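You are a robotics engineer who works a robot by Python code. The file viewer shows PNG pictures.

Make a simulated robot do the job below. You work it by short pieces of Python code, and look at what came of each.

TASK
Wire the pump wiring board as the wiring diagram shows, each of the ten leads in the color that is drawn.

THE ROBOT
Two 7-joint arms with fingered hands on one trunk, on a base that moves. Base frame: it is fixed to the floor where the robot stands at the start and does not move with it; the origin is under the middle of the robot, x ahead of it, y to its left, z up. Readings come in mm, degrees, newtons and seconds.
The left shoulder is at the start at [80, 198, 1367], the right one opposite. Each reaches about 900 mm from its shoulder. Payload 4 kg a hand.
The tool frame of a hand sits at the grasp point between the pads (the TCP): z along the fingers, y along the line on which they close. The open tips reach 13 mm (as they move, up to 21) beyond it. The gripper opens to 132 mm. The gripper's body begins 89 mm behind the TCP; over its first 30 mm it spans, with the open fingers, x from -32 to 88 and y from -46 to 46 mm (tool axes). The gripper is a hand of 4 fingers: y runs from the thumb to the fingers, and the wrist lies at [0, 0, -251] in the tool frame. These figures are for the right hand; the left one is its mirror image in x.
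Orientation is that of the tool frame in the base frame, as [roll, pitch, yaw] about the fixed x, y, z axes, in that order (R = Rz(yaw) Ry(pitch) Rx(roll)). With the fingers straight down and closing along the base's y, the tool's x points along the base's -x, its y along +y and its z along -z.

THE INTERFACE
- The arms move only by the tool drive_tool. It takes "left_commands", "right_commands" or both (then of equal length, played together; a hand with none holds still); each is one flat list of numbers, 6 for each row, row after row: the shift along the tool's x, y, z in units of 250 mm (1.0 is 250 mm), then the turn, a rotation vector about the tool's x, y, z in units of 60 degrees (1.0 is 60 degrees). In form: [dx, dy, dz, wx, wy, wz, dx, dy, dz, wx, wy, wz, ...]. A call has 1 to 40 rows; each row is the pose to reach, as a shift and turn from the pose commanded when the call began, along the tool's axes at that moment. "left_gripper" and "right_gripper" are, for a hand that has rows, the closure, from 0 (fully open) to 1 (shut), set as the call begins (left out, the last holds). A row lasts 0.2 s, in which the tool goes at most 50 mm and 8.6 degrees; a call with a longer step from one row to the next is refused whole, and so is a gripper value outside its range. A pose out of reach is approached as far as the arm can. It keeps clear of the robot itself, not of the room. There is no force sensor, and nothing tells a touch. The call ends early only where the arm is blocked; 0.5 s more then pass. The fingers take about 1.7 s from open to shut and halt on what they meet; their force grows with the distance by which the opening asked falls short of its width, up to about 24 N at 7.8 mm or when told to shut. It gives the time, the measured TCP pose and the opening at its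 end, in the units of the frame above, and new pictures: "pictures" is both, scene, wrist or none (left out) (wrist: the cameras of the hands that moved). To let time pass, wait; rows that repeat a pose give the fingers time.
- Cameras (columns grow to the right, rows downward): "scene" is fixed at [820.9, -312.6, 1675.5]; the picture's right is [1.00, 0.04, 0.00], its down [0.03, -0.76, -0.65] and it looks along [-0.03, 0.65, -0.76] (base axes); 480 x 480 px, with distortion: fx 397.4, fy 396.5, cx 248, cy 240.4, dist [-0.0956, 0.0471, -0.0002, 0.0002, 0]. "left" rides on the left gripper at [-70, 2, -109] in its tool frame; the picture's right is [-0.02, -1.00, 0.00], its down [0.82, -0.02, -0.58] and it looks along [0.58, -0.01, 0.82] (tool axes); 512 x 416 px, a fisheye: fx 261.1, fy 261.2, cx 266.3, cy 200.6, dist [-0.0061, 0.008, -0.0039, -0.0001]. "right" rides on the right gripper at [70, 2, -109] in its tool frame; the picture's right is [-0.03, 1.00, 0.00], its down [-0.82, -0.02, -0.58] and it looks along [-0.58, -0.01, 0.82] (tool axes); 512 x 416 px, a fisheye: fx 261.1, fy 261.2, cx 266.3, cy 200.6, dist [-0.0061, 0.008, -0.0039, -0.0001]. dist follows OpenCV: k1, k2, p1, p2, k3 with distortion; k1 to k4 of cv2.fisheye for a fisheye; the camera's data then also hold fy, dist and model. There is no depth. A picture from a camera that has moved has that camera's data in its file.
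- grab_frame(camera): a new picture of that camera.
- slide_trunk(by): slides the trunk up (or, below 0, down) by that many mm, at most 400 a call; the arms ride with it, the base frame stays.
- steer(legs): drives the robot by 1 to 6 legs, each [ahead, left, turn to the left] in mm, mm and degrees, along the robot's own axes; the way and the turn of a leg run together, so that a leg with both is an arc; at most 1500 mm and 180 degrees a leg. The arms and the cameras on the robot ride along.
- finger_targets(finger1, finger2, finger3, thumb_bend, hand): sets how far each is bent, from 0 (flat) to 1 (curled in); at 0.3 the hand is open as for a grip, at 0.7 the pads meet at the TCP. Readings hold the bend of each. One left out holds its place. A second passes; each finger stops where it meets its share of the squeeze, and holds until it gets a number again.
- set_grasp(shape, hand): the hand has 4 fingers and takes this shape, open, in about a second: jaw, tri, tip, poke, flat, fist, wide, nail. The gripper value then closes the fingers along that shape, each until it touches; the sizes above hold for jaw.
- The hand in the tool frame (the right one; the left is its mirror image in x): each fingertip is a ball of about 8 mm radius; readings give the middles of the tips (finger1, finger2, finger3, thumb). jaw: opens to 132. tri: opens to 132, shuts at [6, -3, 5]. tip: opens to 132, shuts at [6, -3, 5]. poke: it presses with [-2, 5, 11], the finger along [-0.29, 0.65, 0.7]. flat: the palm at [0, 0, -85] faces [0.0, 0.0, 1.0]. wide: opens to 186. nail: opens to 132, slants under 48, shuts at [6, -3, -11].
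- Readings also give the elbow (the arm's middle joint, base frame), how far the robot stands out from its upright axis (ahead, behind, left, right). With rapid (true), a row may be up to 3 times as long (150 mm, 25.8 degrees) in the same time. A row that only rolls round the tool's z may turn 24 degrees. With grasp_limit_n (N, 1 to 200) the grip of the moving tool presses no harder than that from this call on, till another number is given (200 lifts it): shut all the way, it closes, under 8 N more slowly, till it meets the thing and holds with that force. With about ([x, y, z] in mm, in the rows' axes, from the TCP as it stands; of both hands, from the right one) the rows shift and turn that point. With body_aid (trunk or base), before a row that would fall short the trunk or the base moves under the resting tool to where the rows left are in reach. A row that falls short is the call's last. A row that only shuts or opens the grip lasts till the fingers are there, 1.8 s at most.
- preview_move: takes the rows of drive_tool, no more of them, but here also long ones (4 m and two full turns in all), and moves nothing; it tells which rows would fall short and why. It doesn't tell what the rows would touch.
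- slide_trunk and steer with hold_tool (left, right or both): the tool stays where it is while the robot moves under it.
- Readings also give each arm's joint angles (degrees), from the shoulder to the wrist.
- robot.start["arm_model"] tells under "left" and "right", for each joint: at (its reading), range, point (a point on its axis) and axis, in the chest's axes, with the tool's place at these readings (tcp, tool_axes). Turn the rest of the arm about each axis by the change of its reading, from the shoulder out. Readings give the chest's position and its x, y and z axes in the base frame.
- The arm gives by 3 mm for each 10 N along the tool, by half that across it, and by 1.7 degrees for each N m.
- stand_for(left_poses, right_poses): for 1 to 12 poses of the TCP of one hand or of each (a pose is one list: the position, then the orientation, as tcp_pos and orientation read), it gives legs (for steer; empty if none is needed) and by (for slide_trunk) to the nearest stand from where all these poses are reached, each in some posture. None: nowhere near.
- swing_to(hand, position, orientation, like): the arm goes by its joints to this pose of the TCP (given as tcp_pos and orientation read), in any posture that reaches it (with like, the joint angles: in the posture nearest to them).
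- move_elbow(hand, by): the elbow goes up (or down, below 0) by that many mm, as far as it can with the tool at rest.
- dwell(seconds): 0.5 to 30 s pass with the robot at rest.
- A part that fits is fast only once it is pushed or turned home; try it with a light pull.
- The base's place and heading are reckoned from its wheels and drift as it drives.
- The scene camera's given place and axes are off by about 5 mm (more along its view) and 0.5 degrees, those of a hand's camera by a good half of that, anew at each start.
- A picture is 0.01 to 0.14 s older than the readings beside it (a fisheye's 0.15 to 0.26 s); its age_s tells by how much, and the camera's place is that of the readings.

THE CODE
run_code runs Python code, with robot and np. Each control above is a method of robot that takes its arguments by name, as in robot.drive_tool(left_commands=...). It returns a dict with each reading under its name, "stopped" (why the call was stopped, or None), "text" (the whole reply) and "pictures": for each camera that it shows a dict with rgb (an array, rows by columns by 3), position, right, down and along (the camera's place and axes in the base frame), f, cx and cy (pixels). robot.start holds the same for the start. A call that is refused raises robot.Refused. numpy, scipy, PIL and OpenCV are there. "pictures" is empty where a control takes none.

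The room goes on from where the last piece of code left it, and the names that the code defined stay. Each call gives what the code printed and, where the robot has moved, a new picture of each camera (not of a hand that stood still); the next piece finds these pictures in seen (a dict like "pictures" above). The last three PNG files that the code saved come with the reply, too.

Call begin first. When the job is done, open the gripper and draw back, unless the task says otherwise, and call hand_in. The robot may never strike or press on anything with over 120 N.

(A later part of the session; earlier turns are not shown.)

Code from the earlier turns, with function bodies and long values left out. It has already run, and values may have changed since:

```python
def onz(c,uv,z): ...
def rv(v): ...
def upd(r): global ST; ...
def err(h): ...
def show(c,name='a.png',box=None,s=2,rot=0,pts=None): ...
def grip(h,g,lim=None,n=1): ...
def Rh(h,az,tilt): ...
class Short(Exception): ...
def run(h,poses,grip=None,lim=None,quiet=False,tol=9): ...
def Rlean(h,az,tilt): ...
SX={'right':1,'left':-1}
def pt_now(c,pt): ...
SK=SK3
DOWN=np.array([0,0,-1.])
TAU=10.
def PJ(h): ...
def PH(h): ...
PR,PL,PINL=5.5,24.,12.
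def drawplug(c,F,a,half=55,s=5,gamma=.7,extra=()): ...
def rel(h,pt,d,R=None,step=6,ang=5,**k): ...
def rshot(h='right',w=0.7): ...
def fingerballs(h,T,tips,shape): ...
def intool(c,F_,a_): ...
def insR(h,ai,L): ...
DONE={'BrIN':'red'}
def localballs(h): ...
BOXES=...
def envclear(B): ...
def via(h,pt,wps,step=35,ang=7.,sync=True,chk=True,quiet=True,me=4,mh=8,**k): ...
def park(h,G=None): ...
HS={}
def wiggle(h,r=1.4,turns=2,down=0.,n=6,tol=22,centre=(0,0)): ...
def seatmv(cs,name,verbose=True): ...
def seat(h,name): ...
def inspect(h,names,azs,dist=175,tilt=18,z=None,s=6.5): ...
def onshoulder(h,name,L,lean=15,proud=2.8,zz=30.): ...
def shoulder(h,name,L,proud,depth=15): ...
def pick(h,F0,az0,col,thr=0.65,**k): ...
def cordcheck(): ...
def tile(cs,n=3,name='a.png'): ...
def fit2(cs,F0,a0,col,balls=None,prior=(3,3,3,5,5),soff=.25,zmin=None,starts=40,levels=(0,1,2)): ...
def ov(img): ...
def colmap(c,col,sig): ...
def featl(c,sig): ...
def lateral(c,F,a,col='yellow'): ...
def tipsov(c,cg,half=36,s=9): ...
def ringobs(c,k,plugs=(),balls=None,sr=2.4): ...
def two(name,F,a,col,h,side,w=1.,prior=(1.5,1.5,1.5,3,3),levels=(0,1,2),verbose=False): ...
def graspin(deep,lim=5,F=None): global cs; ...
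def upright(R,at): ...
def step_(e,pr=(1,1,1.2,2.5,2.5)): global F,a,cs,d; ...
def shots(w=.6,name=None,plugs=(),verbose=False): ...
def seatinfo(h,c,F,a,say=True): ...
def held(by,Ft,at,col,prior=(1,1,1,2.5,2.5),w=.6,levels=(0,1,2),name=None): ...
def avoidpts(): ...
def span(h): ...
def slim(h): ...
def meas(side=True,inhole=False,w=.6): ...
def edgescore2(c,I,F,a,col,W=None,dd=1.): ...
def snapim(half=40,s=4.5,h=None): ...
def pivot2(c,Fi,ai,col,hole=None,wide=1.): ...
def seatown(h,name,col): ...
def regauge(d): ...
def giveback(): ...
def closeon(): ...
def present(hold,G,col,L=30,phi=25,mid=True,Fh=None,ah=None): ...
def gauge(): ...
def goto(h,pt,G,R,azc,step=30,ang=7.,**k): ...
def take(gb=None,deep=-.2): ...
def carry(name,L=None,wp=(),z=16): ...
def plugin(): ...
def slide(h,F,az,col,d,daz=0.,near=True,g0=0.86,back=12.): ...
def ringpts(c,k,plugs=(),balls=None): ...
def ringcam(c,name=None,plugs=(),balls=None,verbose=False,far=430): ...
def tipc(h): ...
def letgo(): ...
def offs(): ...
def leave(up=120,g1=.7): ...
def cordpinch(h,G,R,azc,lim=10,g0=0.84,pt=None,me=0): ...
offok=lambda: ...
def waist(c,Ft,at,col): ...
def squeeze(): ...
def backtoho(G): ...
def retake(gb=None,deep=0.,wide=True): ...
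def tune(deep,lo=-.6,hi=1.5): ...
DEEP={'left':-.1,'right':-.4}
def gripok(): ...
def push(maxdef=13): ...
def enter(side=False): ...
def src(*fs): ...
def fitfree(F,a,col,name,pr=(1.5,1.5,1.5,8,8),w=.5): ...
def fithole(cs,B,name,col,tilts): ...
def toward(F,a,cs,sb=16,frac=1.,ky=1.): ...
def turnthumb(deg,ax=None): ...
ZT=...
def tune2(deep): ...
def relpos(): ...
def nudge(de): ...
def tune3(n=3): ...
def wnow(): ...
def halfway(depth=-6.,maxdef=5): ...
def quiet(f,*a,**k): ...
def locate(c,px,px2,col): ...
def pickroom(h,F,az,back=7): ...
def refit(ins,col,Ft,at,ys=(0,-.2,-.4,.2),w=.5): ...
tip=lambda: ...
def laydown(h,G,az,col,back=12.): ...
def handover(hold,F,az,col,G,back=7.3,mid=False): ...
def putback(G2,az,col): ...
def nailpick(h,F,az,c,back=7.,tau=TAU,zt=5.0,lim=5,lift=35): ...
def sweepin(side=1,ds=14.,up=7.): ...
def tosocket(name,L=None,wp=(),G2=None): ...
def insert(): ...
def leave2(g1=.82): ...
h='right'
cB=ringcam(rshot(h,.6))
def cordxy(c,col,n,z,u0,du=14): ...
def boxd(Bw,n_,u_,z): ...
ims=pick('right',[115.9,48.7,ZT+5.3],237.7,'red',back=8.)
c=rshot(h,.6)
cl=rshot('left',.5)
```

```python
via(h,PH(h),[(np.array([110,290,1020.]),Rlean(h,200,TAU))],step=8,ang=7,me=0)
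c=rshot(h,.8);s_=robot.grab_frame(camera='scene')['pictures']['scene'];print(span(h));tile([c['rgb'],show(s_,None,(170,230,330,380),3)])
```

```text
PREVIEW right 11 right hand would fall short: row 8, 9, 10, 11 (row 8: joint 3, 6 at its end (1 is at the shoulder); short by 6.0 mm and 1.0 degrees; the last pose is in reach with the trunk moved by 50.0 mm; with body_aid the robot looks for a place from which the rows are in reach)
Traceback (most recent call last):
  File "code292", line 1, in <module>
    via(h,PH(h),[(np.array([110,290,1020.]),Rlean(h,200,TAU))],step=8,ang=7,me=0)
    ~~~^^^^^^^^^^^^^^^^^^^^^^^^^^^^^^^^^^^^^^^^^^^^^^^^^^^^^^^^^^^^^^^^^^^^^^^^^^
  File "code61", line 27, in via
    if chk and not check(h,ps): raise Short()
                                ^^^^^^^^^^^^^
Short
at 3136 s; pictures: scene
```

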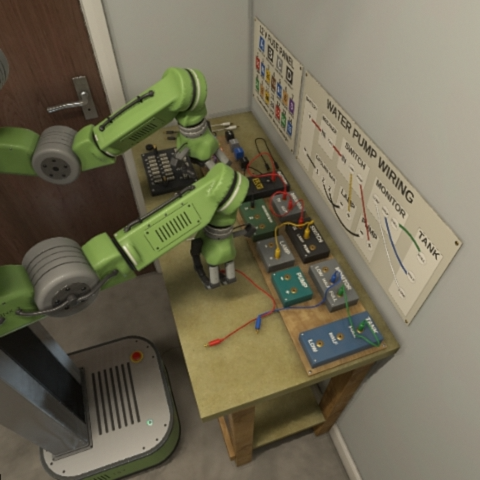

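```python
via(h,PH(h),[(np.array([130,295,1010.]),Rh(h,45,5))],step=8,ang=7,me=0)
c=rshot(h,.8);s_=robot.grab_frame(camera='scene')['pictures']['scene'];print(span(h));tile([c['rgb'],show(s_,None,(170,230,330,380),3)])
```

```text
21.700000000000003
at 3140 s; pictures: scene, right, a.png
```

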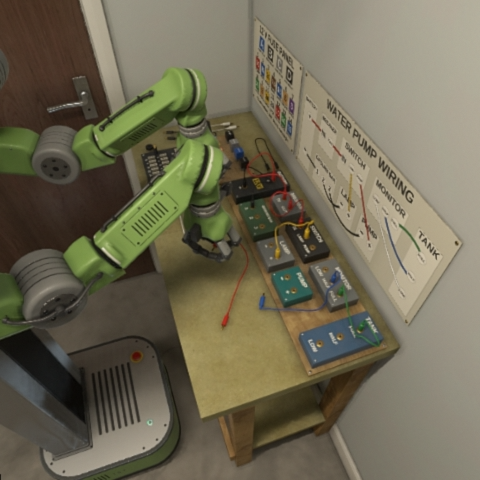

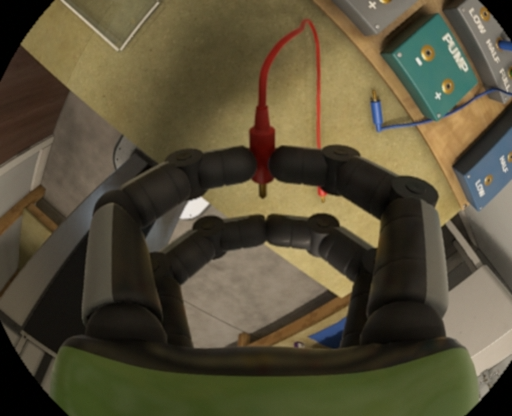

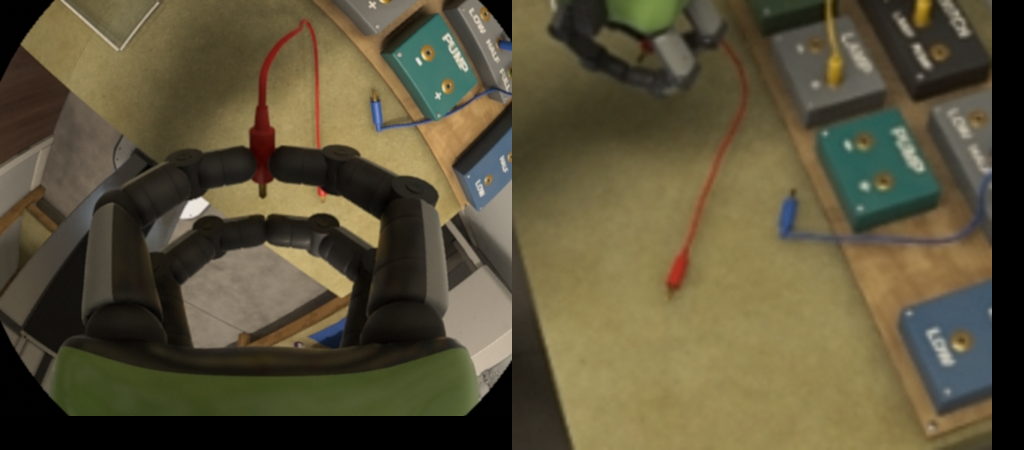

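```python
upd(robot.set_grasp(shape='jaw',hand='left'));park('left')
ims=present('right',[172,405,970],'red',mid=False);room=cordcheck();tile(ims,4)
```

```text
held [0.85 1.05] [ 8.93 -0.65 -5.82] [-1.   -0.01  0.07] from front 9.2 span 19.5 [7, 8]
cord [0.63 0.59 0.52] in taker [ 0.55 -0.44 -0.71] q 0.44 room 15.3
at 3155 s; pictures: scene, right, left, a.png
```

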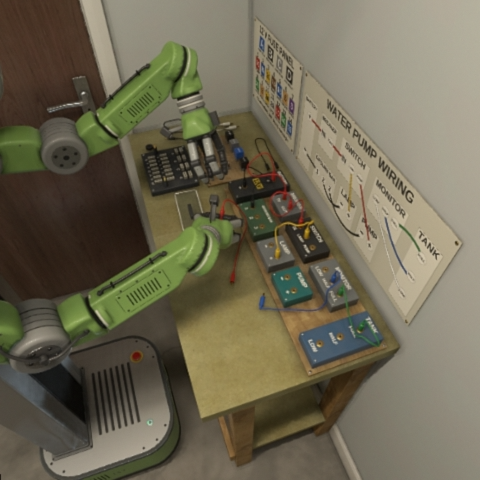

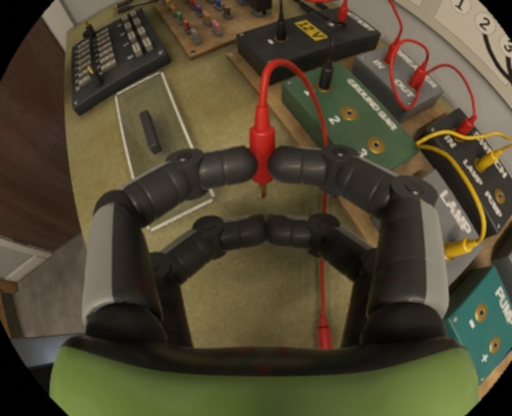

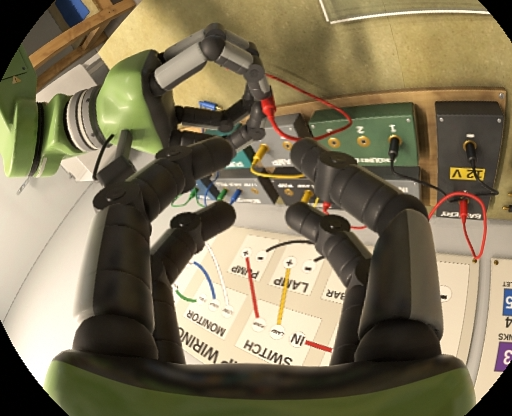

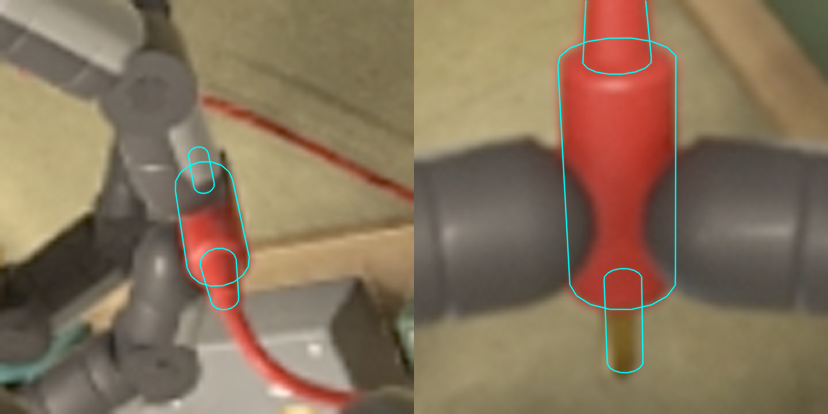

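```python
ims=take(deep=DEEP['left']);tile(ims,4)
if not .52<=HS['waist'][0]<=.69: raise Short()
tosocket('SwP',L=-10,wp=[[230,380,1000],[330,310,1000]],G2=np.array([150,200,1030.]))
```

```text
near [0.86 1.  ] [ 9.1 -0.6 -6.3] [4, 9]
  off 2.5 side -1.5 along -0.6 [0.64 0.89] [5, 5]
  off 0.2 side -0.5 along 0.1 [0.67 0.93] [5, 5]
  span 21.4 holder shift 0.0 waist (np.float64(0.64), np.float64(0.6))
span 21.0 offset -0.6 from front 18.9 axis [-0.41 -0.03  0.91]
[0.94 0.78] [5, 8] 21.0
waist 0.6 span 21.0
 tip [ 0.1 -0.3 15.4]  tilt [ 0.  -1.1] err [-0.4  0.1  0.4] fit 0.73 n [9] span 22.4 offset -0.7 from front 18.9 axis [-0.4  -0.    0.91]
waist (np.float64(0.64), np.float64(0.5))
at 3186 s; pictures: scene, right, left, a.png
```

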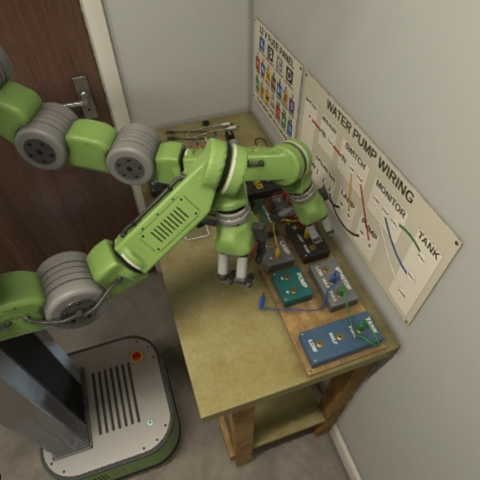

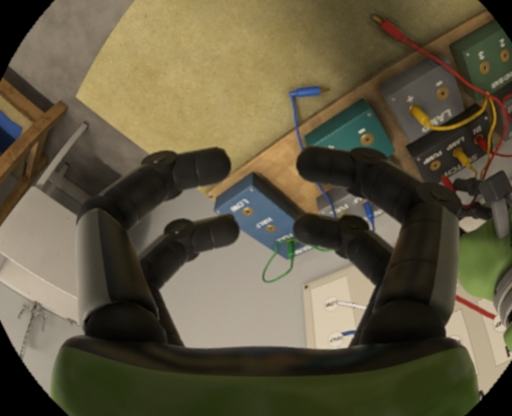

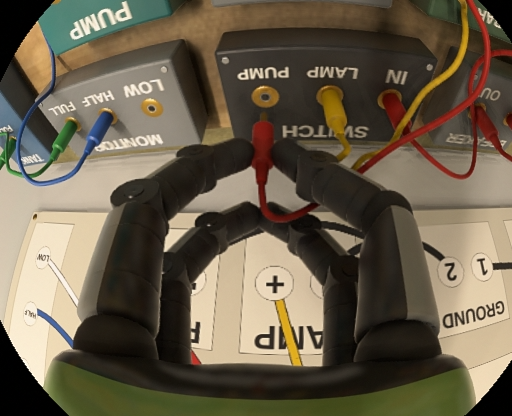

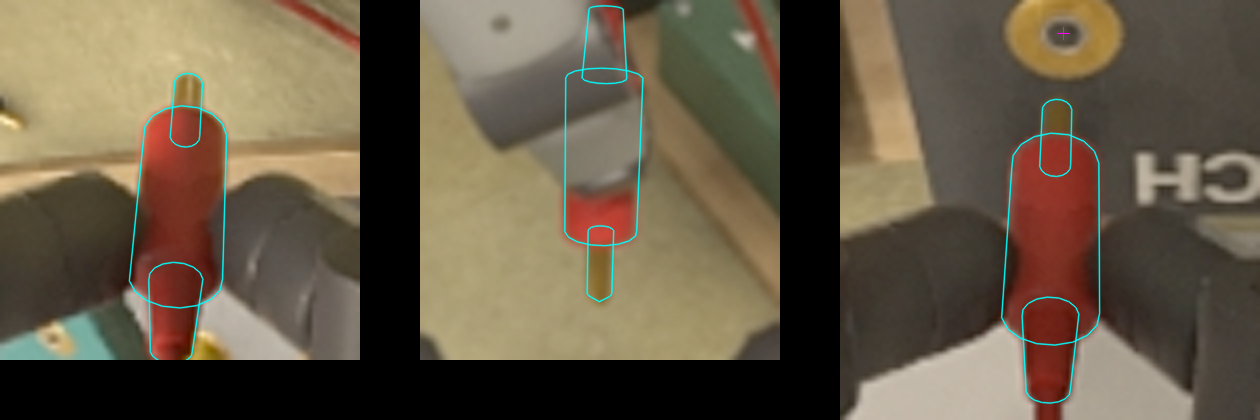

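```python
def plugroom(ins,name,L):
    Ri=insR(ins,HS['ai'],L);P=SK[name]-Ri@HS['Fi'];L_=localballs(ins);Bw=np.c_[L_[:,:3]@Ri.T+P,L_[:,3]];best=(99,'')
    for k in DONE:
        if k==name: continue
        S=SK[k]
        for zt,r in((25,5.3),(42,2.5)):
            d=np.c_[Bw[:,0]-S[0],Bw[:,1]-S[1],np.maximum(Bw[:,2]-S[2]-zt,0)];best=min(best,(round(float(np.min(np.linalg.norm(d,axis=1)-Bw[:,3]-r)),1),k))
    return best,round(float(470-(Bw[:,0]+Bw[:,3]).max()),1)
print([(L_,plugroom('left','SwP',L_)) for L_ in(-45,-30,-20,-10,0,10,20)])
```

```text
[(-45, ((5.1, 'SwL'), 40.9)), (-30, ((-3.7, 'SwL'), 46.4)), (-20, ((-9.2, 'SwL'), 48.3)), (-10, ((-6.7, 'SwL'), 49.5)), (0, ((-1.5, 'SwL'), 49.7)), (10, ((2.8, 'SwL'), 49.4)), (20, ((5.1, 'SwL'), 47.6))]
at 3186 s; pictures: none, as the robot has not moved
```

```python
def reyaw(L,z=16):
    ins,name=HS['ins'],HS['name'];tip=HS['Fi']+HS['ai']*PINL
    via(ins,tip,[(SK[name]+[0,0,z+6],insR(ins,HS['ai'],(L+HS['Li'])/2)),(SK[name]+[0,0,z],insR(ins,HS['ai'],L))],step=8,ang=6,me=0);HS['Li']=L
    quiet(meas,False,False,.5);tile([HS['c']['rgb'],snapim(50,4.2)])
reyaw(-45)
```

```text
tip [ 0.9 -0.1 15.2] tilt [-0.2 -0.3] err [1.1 0.5 0.1] 0.72 22.4 -0.7 18.8
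at 3188 s; pictures: scene, left, a.png
```

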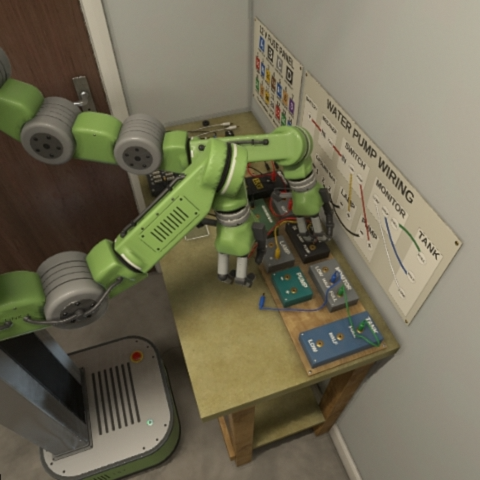

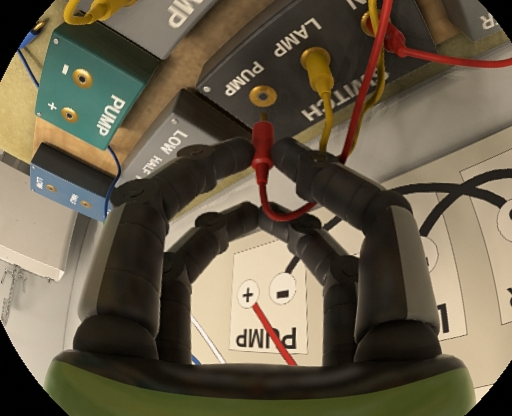

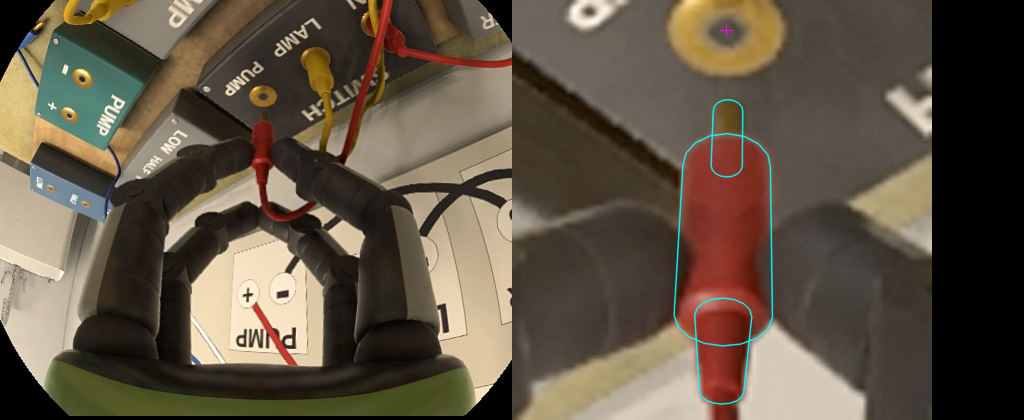

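```python
insert()
```

```text
tip [ 1.3 -0.2 15.3] tilt [-0. -0.7] err [1.1 0.5 0.1] 0.69 21.2 -0.8 18.6

waist 0.48
 tip [-0.4 0.1 4.8] tilt [-0.5 -0.1] err [-0.1 1. -0.4] 0.75 21.2 -0.9 18.5
 tip [-0.5 0.7 0.5] tilt [-0.2 -0.3] err [-0.4 2.5 -2.1] 0.75 21.2 -1.0 18.4
 tip [-0. -0.2 -0.5] tilt [-0.7 0.1] err [ 0.8 2. -1.1] 0.75 21.2 -1.0 18.3
 tip [ 0. 0.1 -1.1] tilt [-1.4 -0.8] err [ 0.9 1.3 -0.9] 0.73 21.2 -1.0 18.2
 tip [ 0.1 -0.5 -1.8] tilt [-0.2 -0.1] err [-0. 0.7 0. ] 0.68 19.2 -1.2 18.1
 tip [ 0.6 -0.5 -2.4] tilt [-0.1 0.1] err [0.6 0.9 0.8] 0.67 17.8 -1.3 17.9
 tip [ 1. -0.7 -3.3] tilt [-0.4 0.5] err [ 1.2 0.7 -0.6] 0.67 17.8 -1.3 17.7

 tip [-0.1 0. -4.2] tilt [-2.3 1.2] err [2.2 1.5 1.5] 0.66 17.8 -1.3 17.0
 tip [-0.2 0.1 -4.4] tilt [-2.7 0.7] err [2.4 1.7 3.6] 0.70 17.8 -1.4 16.6
 tip [-0.2 0.1 -5.5] tilt [-2.3 0.3] err [1.9 1.6 5. ] 0.71 17.8 -1.5 16.4
 tip [-0.2 0.1 -5.5] tilt [-2.2 0.1] err [1.5 1.2 6.4] 0.69 16.1 -1.7 15.5
 tip [-0.2 0. -6.1] tilt [-1.2 -1. ] err [2.3 2.2 7.7] 0.66 16.1 -2.1 14.1
 tip [ 0.6 -0.4 -11.5] tilt [ 5.9 -4.2] err [-1.2 3.1 4.5] 0.42 11.0 -3.3 14.8
LOST

Traceback (most recent call last):
  File "code298", line 1, in <module>
    insert()
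    ~~~~~~^^
  File "code280", line 14, in insert
    if not HS['good'] or HS['proud']>1.2: raise Short()
                                          ^^^^^^^^^^^^^
Short
at 3207 s; pictures: scene, left, a.png
```

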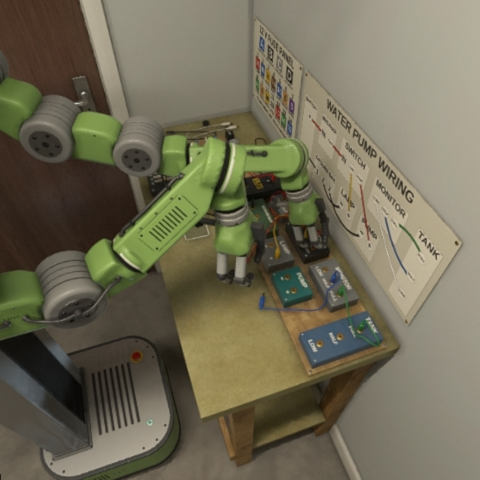

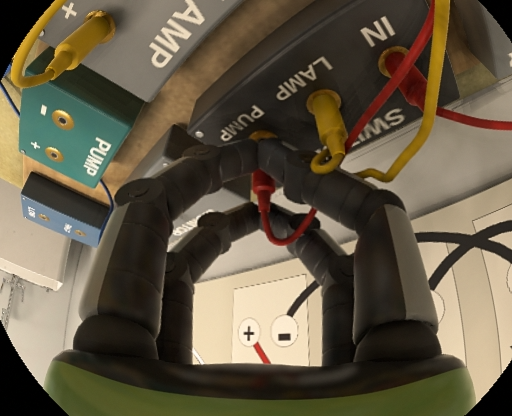

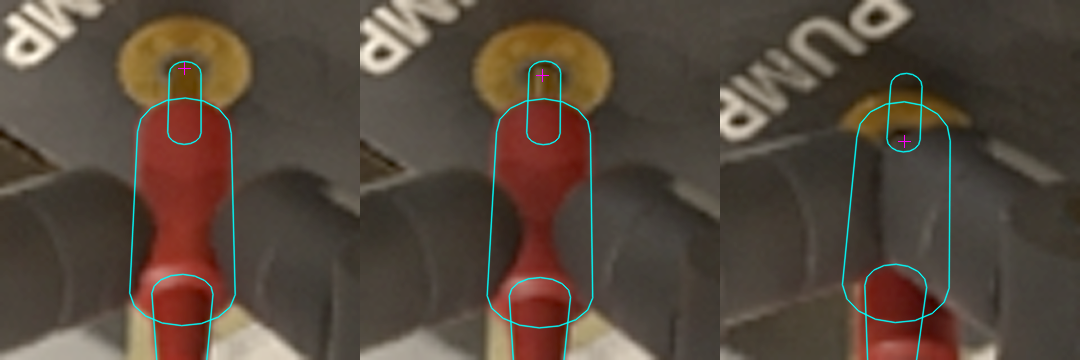

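```python
ins='left';grip(ins,.87,lim=200);rel(ins,PJ(ins),[0,0,5],step=3,tol=26)
def standing(h,name,col,ps=(3,6,9),w=.6):
    S=SK[name];c=rshot(h,w);B=fingerballs(h,c['T'],c['tips'][h],c['shape'][h]);c=ringcam(c,name,[(S+[0,0,6],DOWN)],B);out=[]
    for p in ps:
        F,a,sc,_=fit2([c],S+[0,0,p],DOWN,col,B,(.7,.7,2,5,5),zmin=S[2]+.5);out.append((sc[0],F,a))
        q=F+a*((S-F)[2]/a[2])-S;print(p,(F-S).round(1),np.degrees(a[:2]).round(1),'at mouth',q.round(1),sc)
    sc,F,a=max(out,key=lambda t:t[0]);seatinfo(h,c,F,a);return c,F,a
c,F,a=standing('left','SwP','red');tile([c['rgb'],drawplug(c,F,a,half=45,s=4.6)])
```

```text
3 [0.3 0.1 5.2] [-1.8 -2. ] at mouth [ 0.2 -0.1  0. ] [0.89]
6 [0.3 0.1 5.5] [-1.3 -2.5] at mouth [ 0.2 -0.1  0. ] [0.89]
9 [0.1 0.3 5.8] [-1.2 -2.6] at mouth [0. 0. 0.] [0.89]
span 34.1 offset -2.4 from front 7.9 axis [-0.4   0.05  0.92]
at 3210 s; pictures: scene, left, a.png
```

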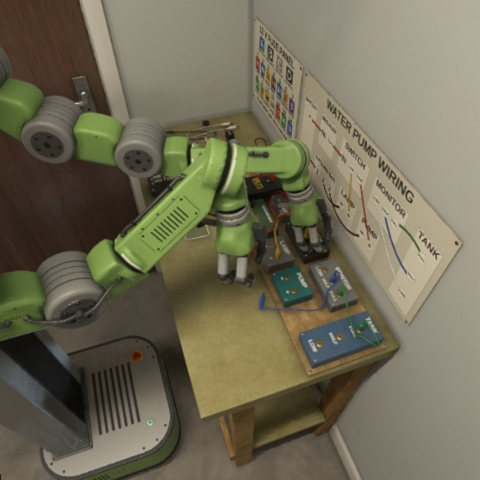

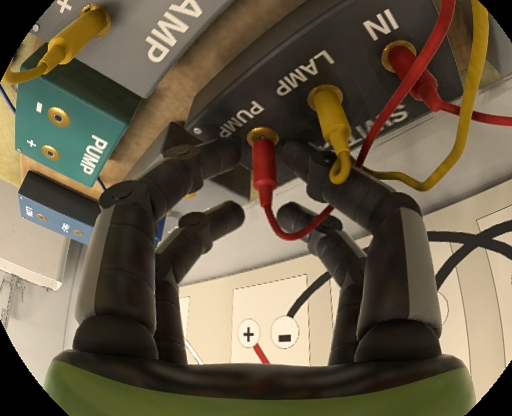

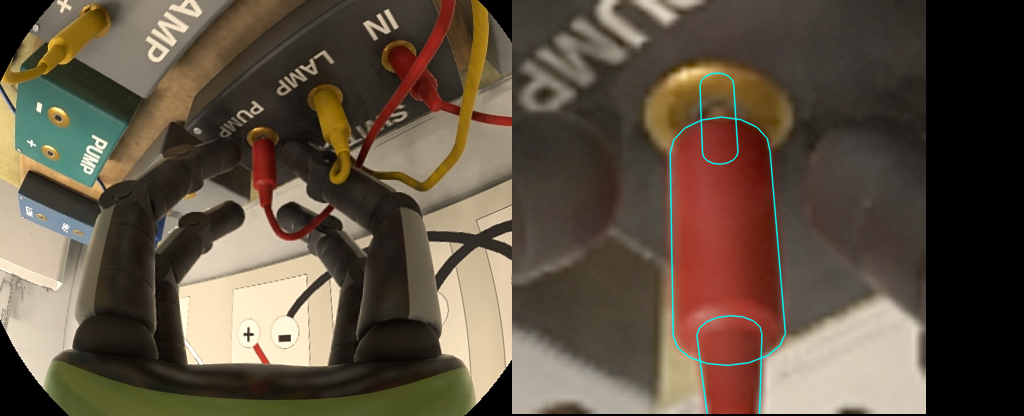

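```python
def regrip(name,col,F,a,c,deep=.4,sb=18.):
    ins=HS['ins'];pt=PJ(ins)+np.array([SX[ins]*deep,0,0]);G=F-a*sb
    for k in range(3):
        for it in range(4):
            e=G-pt_now(c,pt)
            if it and np.linalg.norm(e[:2])<.6 and abs(e[2])<1.2: break
            rel(ins,pt,e*(.9 if it==0 else .65),step=2.5);c=ringcam(rshot(ins,.5),name,[(F,a)])
        print('left over',e.round(1));Fi,ai=intool(c,F,a);HS.update(Fi=Fi,ai=ai,name=name,col=col)
        grip(ins,1.0,lim=6);grip(ins,1.0);grip(ins,1.0,lim=24,n=3);quiet(meas,False,True,.5);w=waist(HS['c'],HS['Fi'],HS['ai'],col)[0];print('waist',w)
        if .52<=w<=.70: return True
        pt=pt+np.array([SX[ins]*np.clip((.6-w)/.075,-2,2)*.8,0,0]);grip(ins,.87,lim=200);c=ringcam(rshot(ins,.5),name,[(F,a)])
    return False
ok=regrip('SwP','red',F,a,c);ims=[snapim()];tile(ims)
if ok: HS['good']=True;ims+=quiet(push);tile(ims)
```

```text
left over [ 0.2  0.  -0.9]
 tip [-0.2 -0.1 -6.1] tilt [-1.8 -1.5] err [ 0.1 2.2 -2.2] 0.74 20.7 0.1 18.3

waist 0.55
 tip [-0.1 -0.1 -6.2] tilt [-1.6 -1. ] err [ 0.6 0.8 -1. ] 0.69 19.5 -0.2 16.9
 tip [-0.1 0. -5.7] tilt [-1.1 -0.5] err [-0.9 1.4 2.4] 0.70 18.3 -0.3 16.3
 tip [-0.1 0. -5.9] tilt [-1.6 -0.1] err [-0.5 1.4 4.6] 0.71 18.3 -0.3 16.0
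 tip [-0.2 0. -6.1] tilt [-2. 0.1] err [0.7 2. 6.1] 0.74 19.6 -0.4 15.6
 tip [-0.2 0. -6.1] tilt [-2.2 0.1] err [2.4 1. 7.8] 0.70 19.6 -0.6 14.9
 tip [-0.2 0.1 -6.2] tilt [-1.8 -0.1] err [1.4 3.1 7.9] 0.67 17.9 -1.0 12.8
 tip [-0.2 0.1 -6.1] tilt [-2. -0.3] err [ 0.9 2.3 10. ] 0.68 17.9 -1.3 11.6
 tip [-0.2 0. -6.1] tilt [-1.5 -0.5] err [ 0.6 2.7 10.4] 0.66 15.4 -1.7 9.9
SwP proud 5.2 tilt [-1.8 -2.1] [0.85] 8
at 3231 s; pictures: scene, a.png
```

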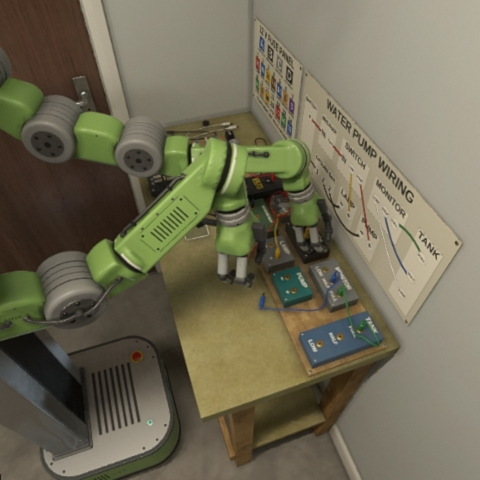

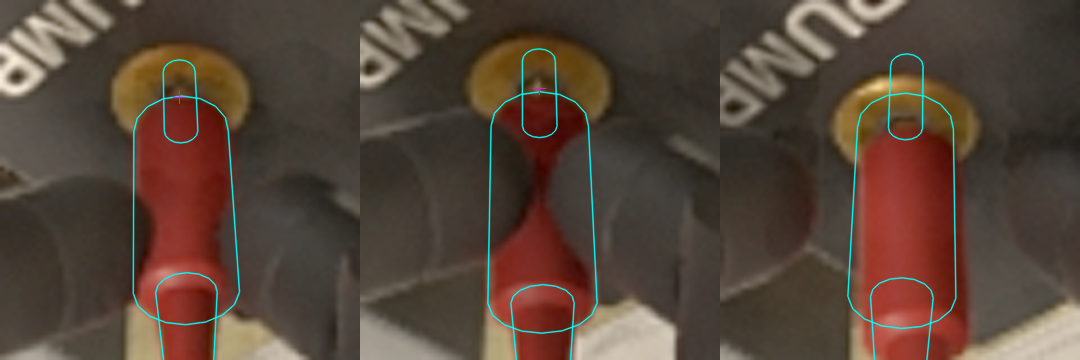

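```python
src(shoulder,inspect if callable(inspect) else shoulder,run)
c,F,a=standing('left','SwP','red',ps=(5,))
tile([c['rgb']])
```

```text
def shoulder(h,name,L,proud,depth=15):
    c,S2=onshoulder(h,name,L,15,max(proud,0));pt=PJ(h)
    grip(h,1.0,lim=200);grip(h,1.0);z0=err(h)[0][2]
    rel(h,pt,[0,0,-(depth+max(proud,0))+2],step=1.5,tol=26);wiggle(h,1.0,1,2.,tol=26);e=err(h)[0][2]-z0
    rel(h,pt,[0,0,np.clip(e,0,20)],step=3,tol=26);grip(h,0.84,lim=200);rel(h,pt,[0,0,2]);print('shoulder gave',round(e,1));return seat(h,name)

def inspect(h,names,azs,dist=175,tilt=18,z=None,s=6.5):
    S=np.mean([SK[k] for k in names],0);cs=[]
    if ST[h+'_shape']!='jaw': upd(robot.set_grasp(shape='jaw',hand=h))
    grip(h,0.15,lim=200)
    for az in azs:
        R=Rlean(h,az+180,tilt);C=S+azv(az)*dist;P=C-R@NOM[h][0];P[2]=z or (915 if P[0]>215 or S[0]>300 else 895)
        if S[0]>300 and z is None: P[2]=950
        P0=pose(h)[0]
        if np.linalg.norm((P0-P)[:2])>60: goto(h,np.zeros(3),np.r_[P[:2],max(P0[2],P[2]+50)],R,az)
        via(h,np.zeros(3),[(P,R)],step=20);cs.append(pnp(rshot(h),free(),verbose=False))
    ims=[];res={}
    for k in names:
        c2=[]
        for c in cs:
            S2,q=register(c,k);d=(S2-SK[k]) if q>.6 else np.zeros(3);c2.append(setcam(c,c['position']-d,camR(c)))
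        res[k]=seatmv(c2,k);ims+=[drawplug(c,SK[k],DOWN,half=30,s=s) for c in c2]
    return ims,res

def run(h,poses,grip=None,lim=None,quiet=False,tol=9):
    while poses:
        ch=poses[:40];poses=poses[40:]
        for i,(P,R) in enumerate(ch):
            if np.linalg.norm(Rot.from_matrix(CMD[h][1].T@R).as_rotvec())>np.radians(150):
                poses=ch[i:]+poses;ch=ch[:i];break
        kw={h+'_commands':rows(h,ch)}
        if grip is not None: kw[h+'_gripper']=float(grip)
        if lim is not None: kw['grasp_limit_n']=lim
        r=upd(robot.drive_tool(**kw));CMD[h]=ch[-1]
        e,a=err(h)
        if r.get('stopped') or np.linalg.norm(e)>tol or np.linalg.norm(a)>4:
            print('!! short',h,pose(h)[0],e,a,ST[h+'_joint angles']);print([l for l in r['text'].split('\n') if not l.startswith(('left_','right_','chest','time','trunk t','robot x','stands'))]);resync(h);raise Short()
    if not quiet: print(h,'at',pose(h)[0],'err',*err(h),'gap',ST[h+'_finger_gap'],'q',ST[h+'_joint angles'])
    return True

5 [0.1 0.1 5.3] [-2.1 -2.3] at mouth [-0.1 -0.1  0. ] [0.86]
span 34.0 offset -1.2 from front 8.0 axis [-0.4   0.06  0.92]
at 3232 s; pictures: scene, a.png
```

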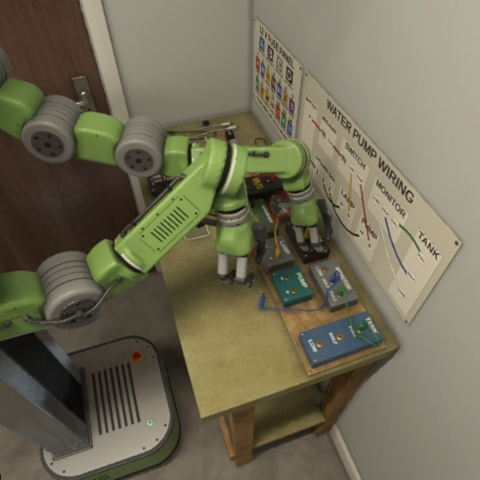

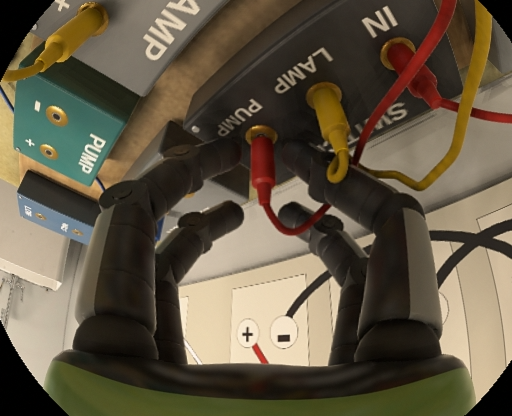

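```python
del DONE['SwP']
ok=regrip('SwP','red',F,a,c,deep=1.1);ims=[snapim()];tile(ims)
tip=lambda:HS['Fi']+HS['ai']*PINL
if ok:
    for it in range(4):
        a=HS['a']
        if np.degrees(np.linalg.norm(a[:2]))<.8: break
        rel('left',tip(),np.r_[a[:2]*28,.4],step=1.,tol=26);quiet(meas,False,True,.5)
    ims.append(snapim())
    for it in range(4):
        a=HS['a'];rel('left',tip(),np.r_[a[:2]*22,-2.2],step=1.,tol=26);quiet(meas,False,True,.5)
        if HS['d'][2]<-10.9 or span('left')<17: break
    ims.append(snapim());tile(ims)
```

```text
left over [ 0.  -0.4 -0.7]
 tip [-0.1 -0.1 -6.2] tilt [-1. -1.5] err [ 1.2 2.9 -1. ] 0.72 21.6 0.6 18.6

waist 0.57
 tip [-0.1 -0. -6.2] tilt [-1.2 -0.2] err [ 1.4 2.5 -2. ] 0.74 21.6 0.6 18.2

 tip [-0.1 0. -6. ] tilt [-0.4 -0.4] err [ 0.9 2.8 -3.7] 0.74 21.6 0.4 18.1

 tip [ 0. 0. -6.] tilt [0.4 0.6] err [ 0.6 2.6 -1.4] 0.71 18.2 0.2 17.1

 tip [-0. 0.1 -5.8] tilt [0.5 1.1] err [0.5 2.1 0.6] 0.70 18.2 0.2 16.8

 tip [-0. 0.1 -5.9] tilt [-0.3 1. ] err [0.2 2.7 3.2] 0.69 18.2 0.1 16.7

 tip [-0.1 0.1 -5.9] tilt [-0.2 0.1] err [0.1 1.9 4. ] 0.71 18.2 -0.2 15.8
at 3247 s; pictures: scene, left, a.png
```

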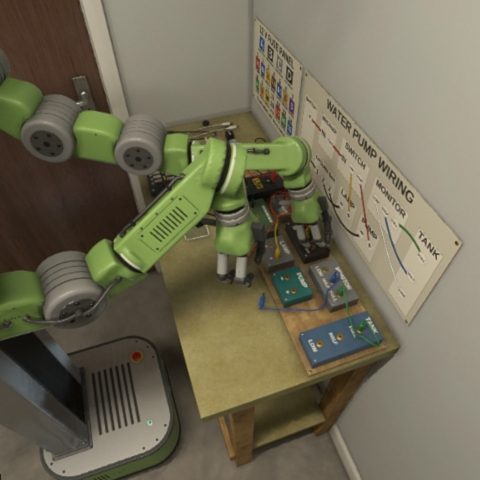

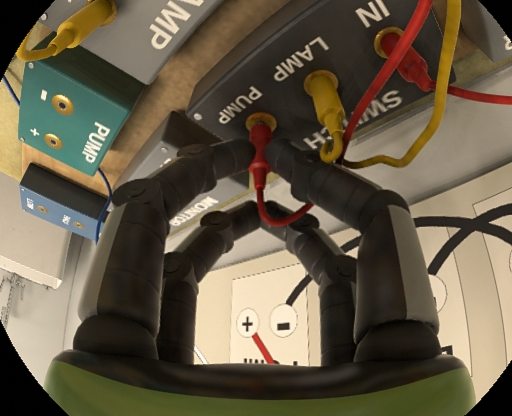

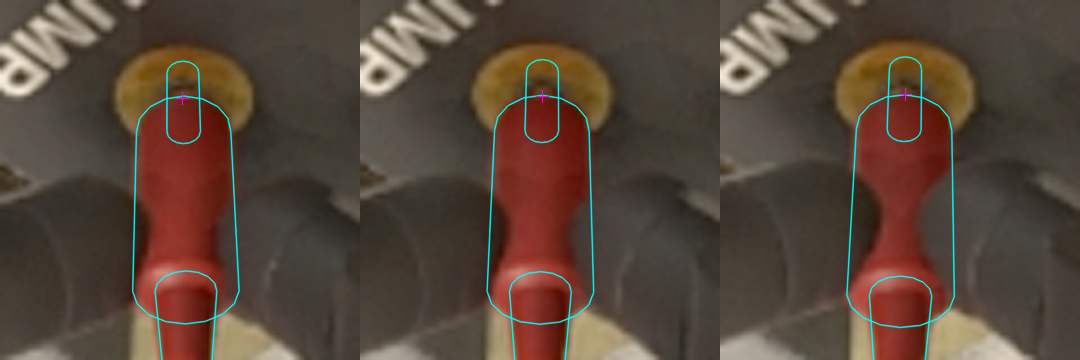

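```python
rel('left',tip(),[0,0,6],step=2,tol=26);grip('left',.87,lim=200)
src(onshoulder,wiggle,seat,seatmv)
c,F,a=standing('left','SwP','red',ps=(5,))
tile([drawplug(c,F,a,half=45,s=4.6)])
```

```text
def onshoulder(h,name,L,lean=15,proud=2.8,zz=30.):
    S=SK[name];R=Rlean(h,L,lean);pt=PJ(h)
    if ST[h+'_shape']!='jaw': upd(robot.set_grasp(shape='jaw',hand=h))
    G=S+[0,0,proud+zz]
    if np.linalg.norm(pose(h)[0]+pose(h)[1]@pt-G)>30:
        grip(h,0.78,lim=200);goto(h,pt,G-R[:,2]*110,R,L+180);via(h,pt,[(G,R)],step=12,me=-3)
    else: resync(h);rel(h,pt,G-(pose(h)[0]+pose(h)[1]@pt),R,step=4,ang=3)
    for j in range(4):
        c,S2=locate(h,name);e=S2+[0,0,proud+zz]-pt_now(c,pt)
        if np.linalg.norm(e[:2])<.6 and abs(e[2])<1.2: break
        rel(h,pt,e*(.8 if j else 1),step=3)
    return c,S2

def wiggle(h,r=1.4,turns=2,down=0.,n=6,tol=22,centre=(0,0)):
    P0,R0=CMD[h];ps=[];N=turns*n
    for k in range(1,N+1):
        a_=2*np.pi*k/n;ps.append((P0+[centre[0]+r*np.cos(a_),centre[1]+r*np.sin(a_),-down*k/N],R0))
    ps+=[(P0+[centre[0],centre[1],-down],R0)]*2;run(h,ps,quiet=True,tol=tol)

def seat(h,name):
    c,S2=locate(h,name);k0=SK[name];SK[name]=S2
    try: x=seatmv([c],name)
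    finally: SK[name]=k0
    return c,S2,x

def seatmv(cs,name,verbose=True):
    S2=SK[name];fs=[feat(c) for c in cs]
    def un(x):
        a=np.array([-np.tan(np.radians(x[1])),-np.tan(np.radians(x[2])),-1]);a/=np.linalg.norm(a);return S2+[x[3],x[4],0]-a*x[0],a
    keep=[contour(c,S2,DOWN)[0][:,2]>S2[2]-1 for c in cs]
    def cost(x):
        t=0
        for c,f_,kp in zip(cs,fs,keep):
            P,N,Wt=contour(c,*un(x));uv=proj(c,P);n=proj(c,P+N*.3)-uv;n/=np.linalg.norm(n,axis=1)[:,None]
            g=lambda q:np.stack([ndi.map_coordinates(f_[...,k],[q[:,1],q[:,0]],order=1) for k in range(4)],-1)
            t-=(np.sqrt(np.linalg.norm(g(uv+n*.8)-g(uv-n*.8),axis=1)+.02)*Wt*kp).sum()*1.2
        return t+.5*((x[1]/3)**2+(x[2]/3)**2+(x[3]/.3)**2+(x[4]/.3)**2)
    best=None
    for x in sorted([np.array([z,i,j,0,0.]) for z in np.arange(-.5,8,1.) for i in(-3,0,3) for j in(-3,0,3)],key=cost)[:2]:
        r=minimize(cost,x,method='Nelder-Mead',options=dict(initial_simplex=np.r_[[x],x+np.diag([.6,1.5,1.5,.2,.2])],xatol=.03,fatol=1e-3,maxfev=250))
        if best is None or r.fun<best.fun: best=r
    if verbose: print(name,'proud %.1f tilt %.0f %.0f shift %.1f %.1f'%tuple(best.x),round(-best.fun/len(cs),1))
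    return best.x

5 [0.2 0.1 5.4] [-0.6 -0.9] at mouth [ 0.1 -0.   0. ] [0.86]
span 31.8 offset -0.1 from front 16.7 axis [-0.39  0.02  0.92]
at 3249 s; pictures: scene, left, a.png
```

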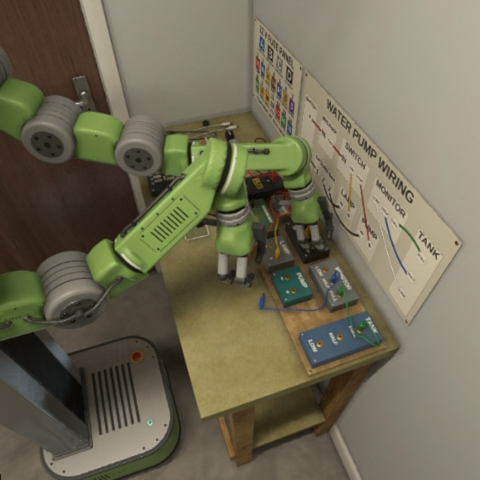

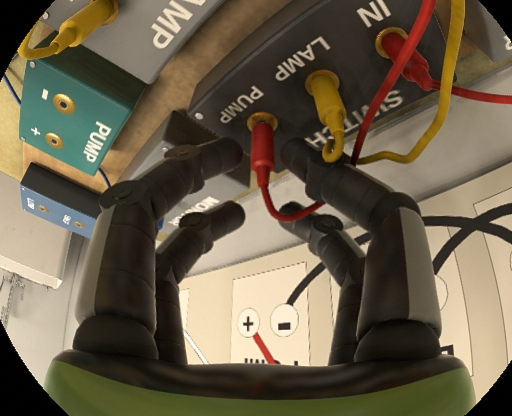

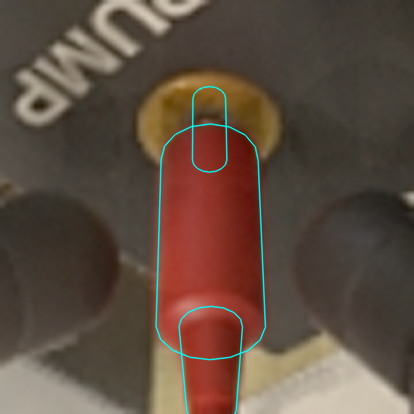

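```python
findplug=locate
def locate(h,name,*a):
    if a: return findplug(h,name,*a)
    c=ringcam(rshot(h,.5),name,[(SK[name],DOWN)]);return c,SK[name]
def shoulder2(h,name,col,F,a,c,maxdef=15.):
    pt=PJ(h);G=F-a*30.;S=SK[name]
    for it in range(4):
        e=G-pt_now(c,pt)
        if it and np.linalg.norm(e[:2])<.6 and abs(e[2])<1.2: break
        rel(h,pt,e*(.9 if it==0 else .65),step=3);c=ringcam(rshot(h,.5),name,[(F,a)])
    grip(h,1.0,lim=8);grip(h,1.0);grip(h,1.0,lim=200,n=2);z0=err(h)[0][2];ims=[];home=0
    for it in range(10):
        c=rshot(h,.5);B=fingerballs(h,c['T'],c['tips'][h],'jaw');c=ringcam(c,name,[(F,a)],B)
        F,a,sc,_=max([fit2([c],S+[0,0,p],DOWN,col,B,(.3,.3,1.5,3,3),zmin=S[2]+.5,levels=(1,2),starts=12) for p in({max((F-S)[2],0),.5})],key=lambda f:f[2][0]);p=(F-S)[2];e=err(h)[0][2]-z0;q=pt_now(c,pt)-S
        print('proud %.1f'%p,'tilt',np.degrees(a[:2]).round(1),'pads',q.round(1),'gave %.1f span %.1f'%(e,span(h)),sc);ims.append(drawplug(c,F,a,half=45,s=3.5))
        if p<.9: home+=1
        if home>=2 or e>maxdef or q[2]-p<19 or np.linalg.norm(q[:2])>3.5: break
        rel(h,pt,np.r_[-q[:2]*.6,-3.5 if not home else -1.5],step=1.2,tol=26)
    rel(h,pt,[0,0,np.clip(e,0,20)],step=3,tol=26);grip(h,.86,lim=200);c,p=seatown(h,name,col);HS['proud']=p
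    return ims[-4:]+[drawplug(c,S,DOWN,half=45,s=3.5)]
ims=shoulder2('left','SwP','red',F,a,c);tile(ims,5)
```

```text
proud 5.9 tilt [ 0.9 -0.8] pads [-0.3  0.7 35.6] gave 0.2 span 12.1 [0.78]
proud 6.1 tilt [ 0.9 -0.3] pads [ 0.1 -0.1 35.3] gave 2.3 span 10.8 [0.78]
proud 6.4 tilt [ 0.6 -0.5] pads [ 0.3 -0.3 35.2] gave 5.7 span 10.8 [0.76]
proud 6.4 tilt [ 0.7 -0.1] pads [ 0.4 -0.6 35. ] gave 9.1 span 10.8 [0.77]
proud 6.4 tilt [ 0.9 -0.1] pads [ 0.5 -0.5 34.9] gave 13.2 span 10.8 [0.73]
proud 6.5 tilt [ 0.8 -0.1] pads [ 0.6 -0.5 34.8] gave 16.5 span 10.8 [0.78]
SwP proud 5.5 tilt [-0.5 -0.1] [0.86] 7
at 3268 s; pictures: scene, left, a.png
```

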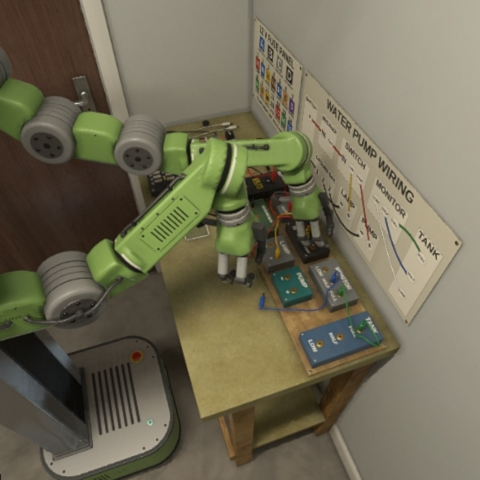

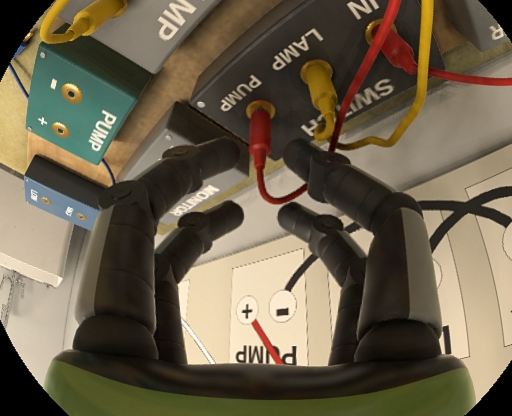

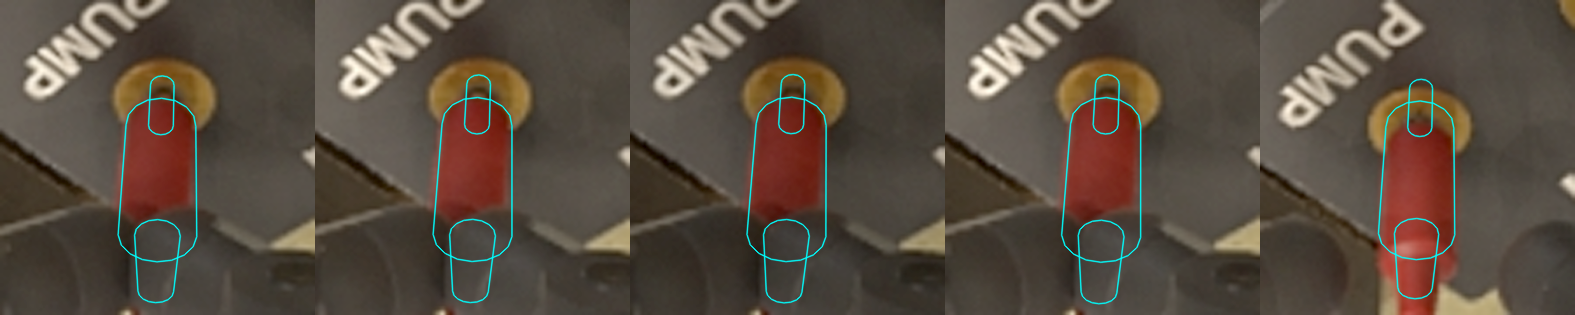

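```python
h='left';name='SwP';col='red';S=SK[name];pt=PJ(h)
c,F,a=standing(h,name,col,ps=(5,));G=F-a*30.
for it in range(4):
    e=G-pt_now(c,pt)
    if np.linalg.norm(e[:2])<.6 and abs(e[2])<1.2: break
    rel(h,pt,e*(.9 if it==0 else .65),step=3);c=ringcam(rshot(h,.5),name,[(F,a)])
grip(h,1.0,lim=8);grip(h,1.0);grip(h,1.0,lim=200,n=2);z0=err(h)[0][2]
def state(F,a):
    c=rshot(h,.5);B=fingerballs(h,c['T'],c['tips'][h],'jaw');c=ringcam(c,name,[(F,a)],B)
    F,a,sc,_=max([fit2([c],S+[0,0,p],DOWN,col,B,(.3,.3,1.5,3,3),zmin=S[2]+.5,levels=(1,2),starts=12) for p in({max((F-S)[2],0),.5})],key=lambda f:f[2][0]);p=(F-S)[2];e=err(h)[0][2]-z0;q=pt_now(c,pt)-S
    print('proud %.1f'%p,'tilt',np.degrees(a[:2]).round(1),'pads',q.round(1),'gave %.1f span %.1f'%(e,span(h)),sc);return c,F,a,p,e,q
rel(h,pt,[0,0,-6],step=1.5,tol=26);c,F,a,p,e,q=state(F,a);ims=[]
for r_ in(1.5,2.5,3.5):
    wiggle(h,r_,1,1.5,n=8,tol=26);c,F,a,p,e,q=state(F,a);ims.append(drawplug(c,F,a,half=45,s=3.5))
    if p<3 or q[2]-p<20: break
tile(ims)
```

```text
5 [-0.   0.1  5.6] [-1.   0.4] at mouth [-0.1  0.2  0. ] [0.83]
span 34.3 offset -1.2 from front 27.5 axis [-0.41  0.01  0.91]
proud 0.3 tilt [3.9 1.6] pads [-0.3 -1.5 35.2] gave 4.4 span 13.0 [0.7]
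proud 0.3 tilt [2.7 0.3] pads [-0.2 -1.8 34.6] gave 5.7 span 11.1 [0.75]
at 3278 s; pictures: scene, left, a.png
```

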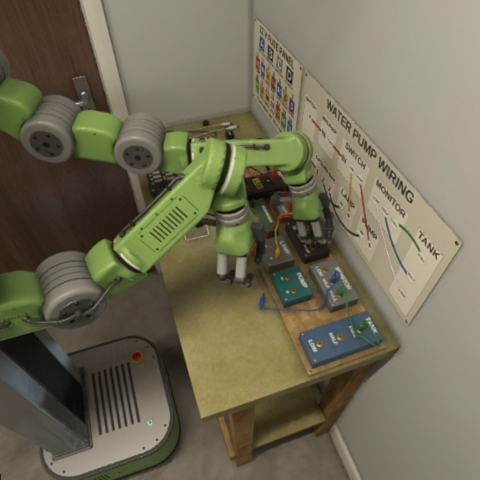

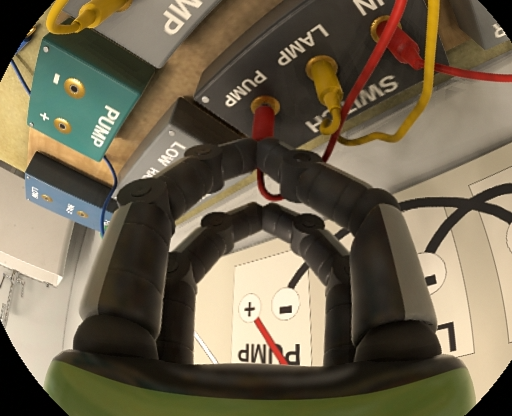

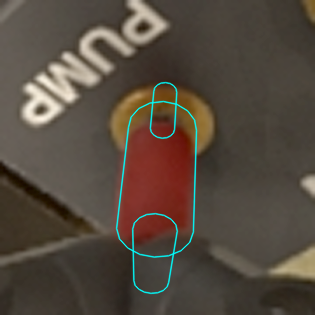

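```python
def padstate():
    c=ringcam(rshot(h,.5),name,[(S+[0,0,5],DOWN)]);q=pt_now(c,pt)-S;print('pads',q.round(1),'gave %.1f span %.1f'%(err(h)[0][2]-z0,span(h)));return c,q
c,q=padstate();ims=[]
for r_ in(2.5,3.5,3.5):
    rel(h,pt,np.r_[-q[:2]*.7,0],step=1,tol=26)
    wiggle(h,r_,1,1.5,n=8,tol=26);c,q=padstate();ims.append(drawplug(c,S,DOWN,half=45,s=3.5))
    if q[2]<31: break
tile(ims)
```

```text
pads [-0.2 -1.8 34.7] gave 5.7 span 11.1
pads [-0.3 -0.9 32.8] gave 5.1 span 11.1
pads [-0.3 -0.2 30.8] gave 4.0 span 11.1
at 3285 s; pictures: scene, left, a.png
```

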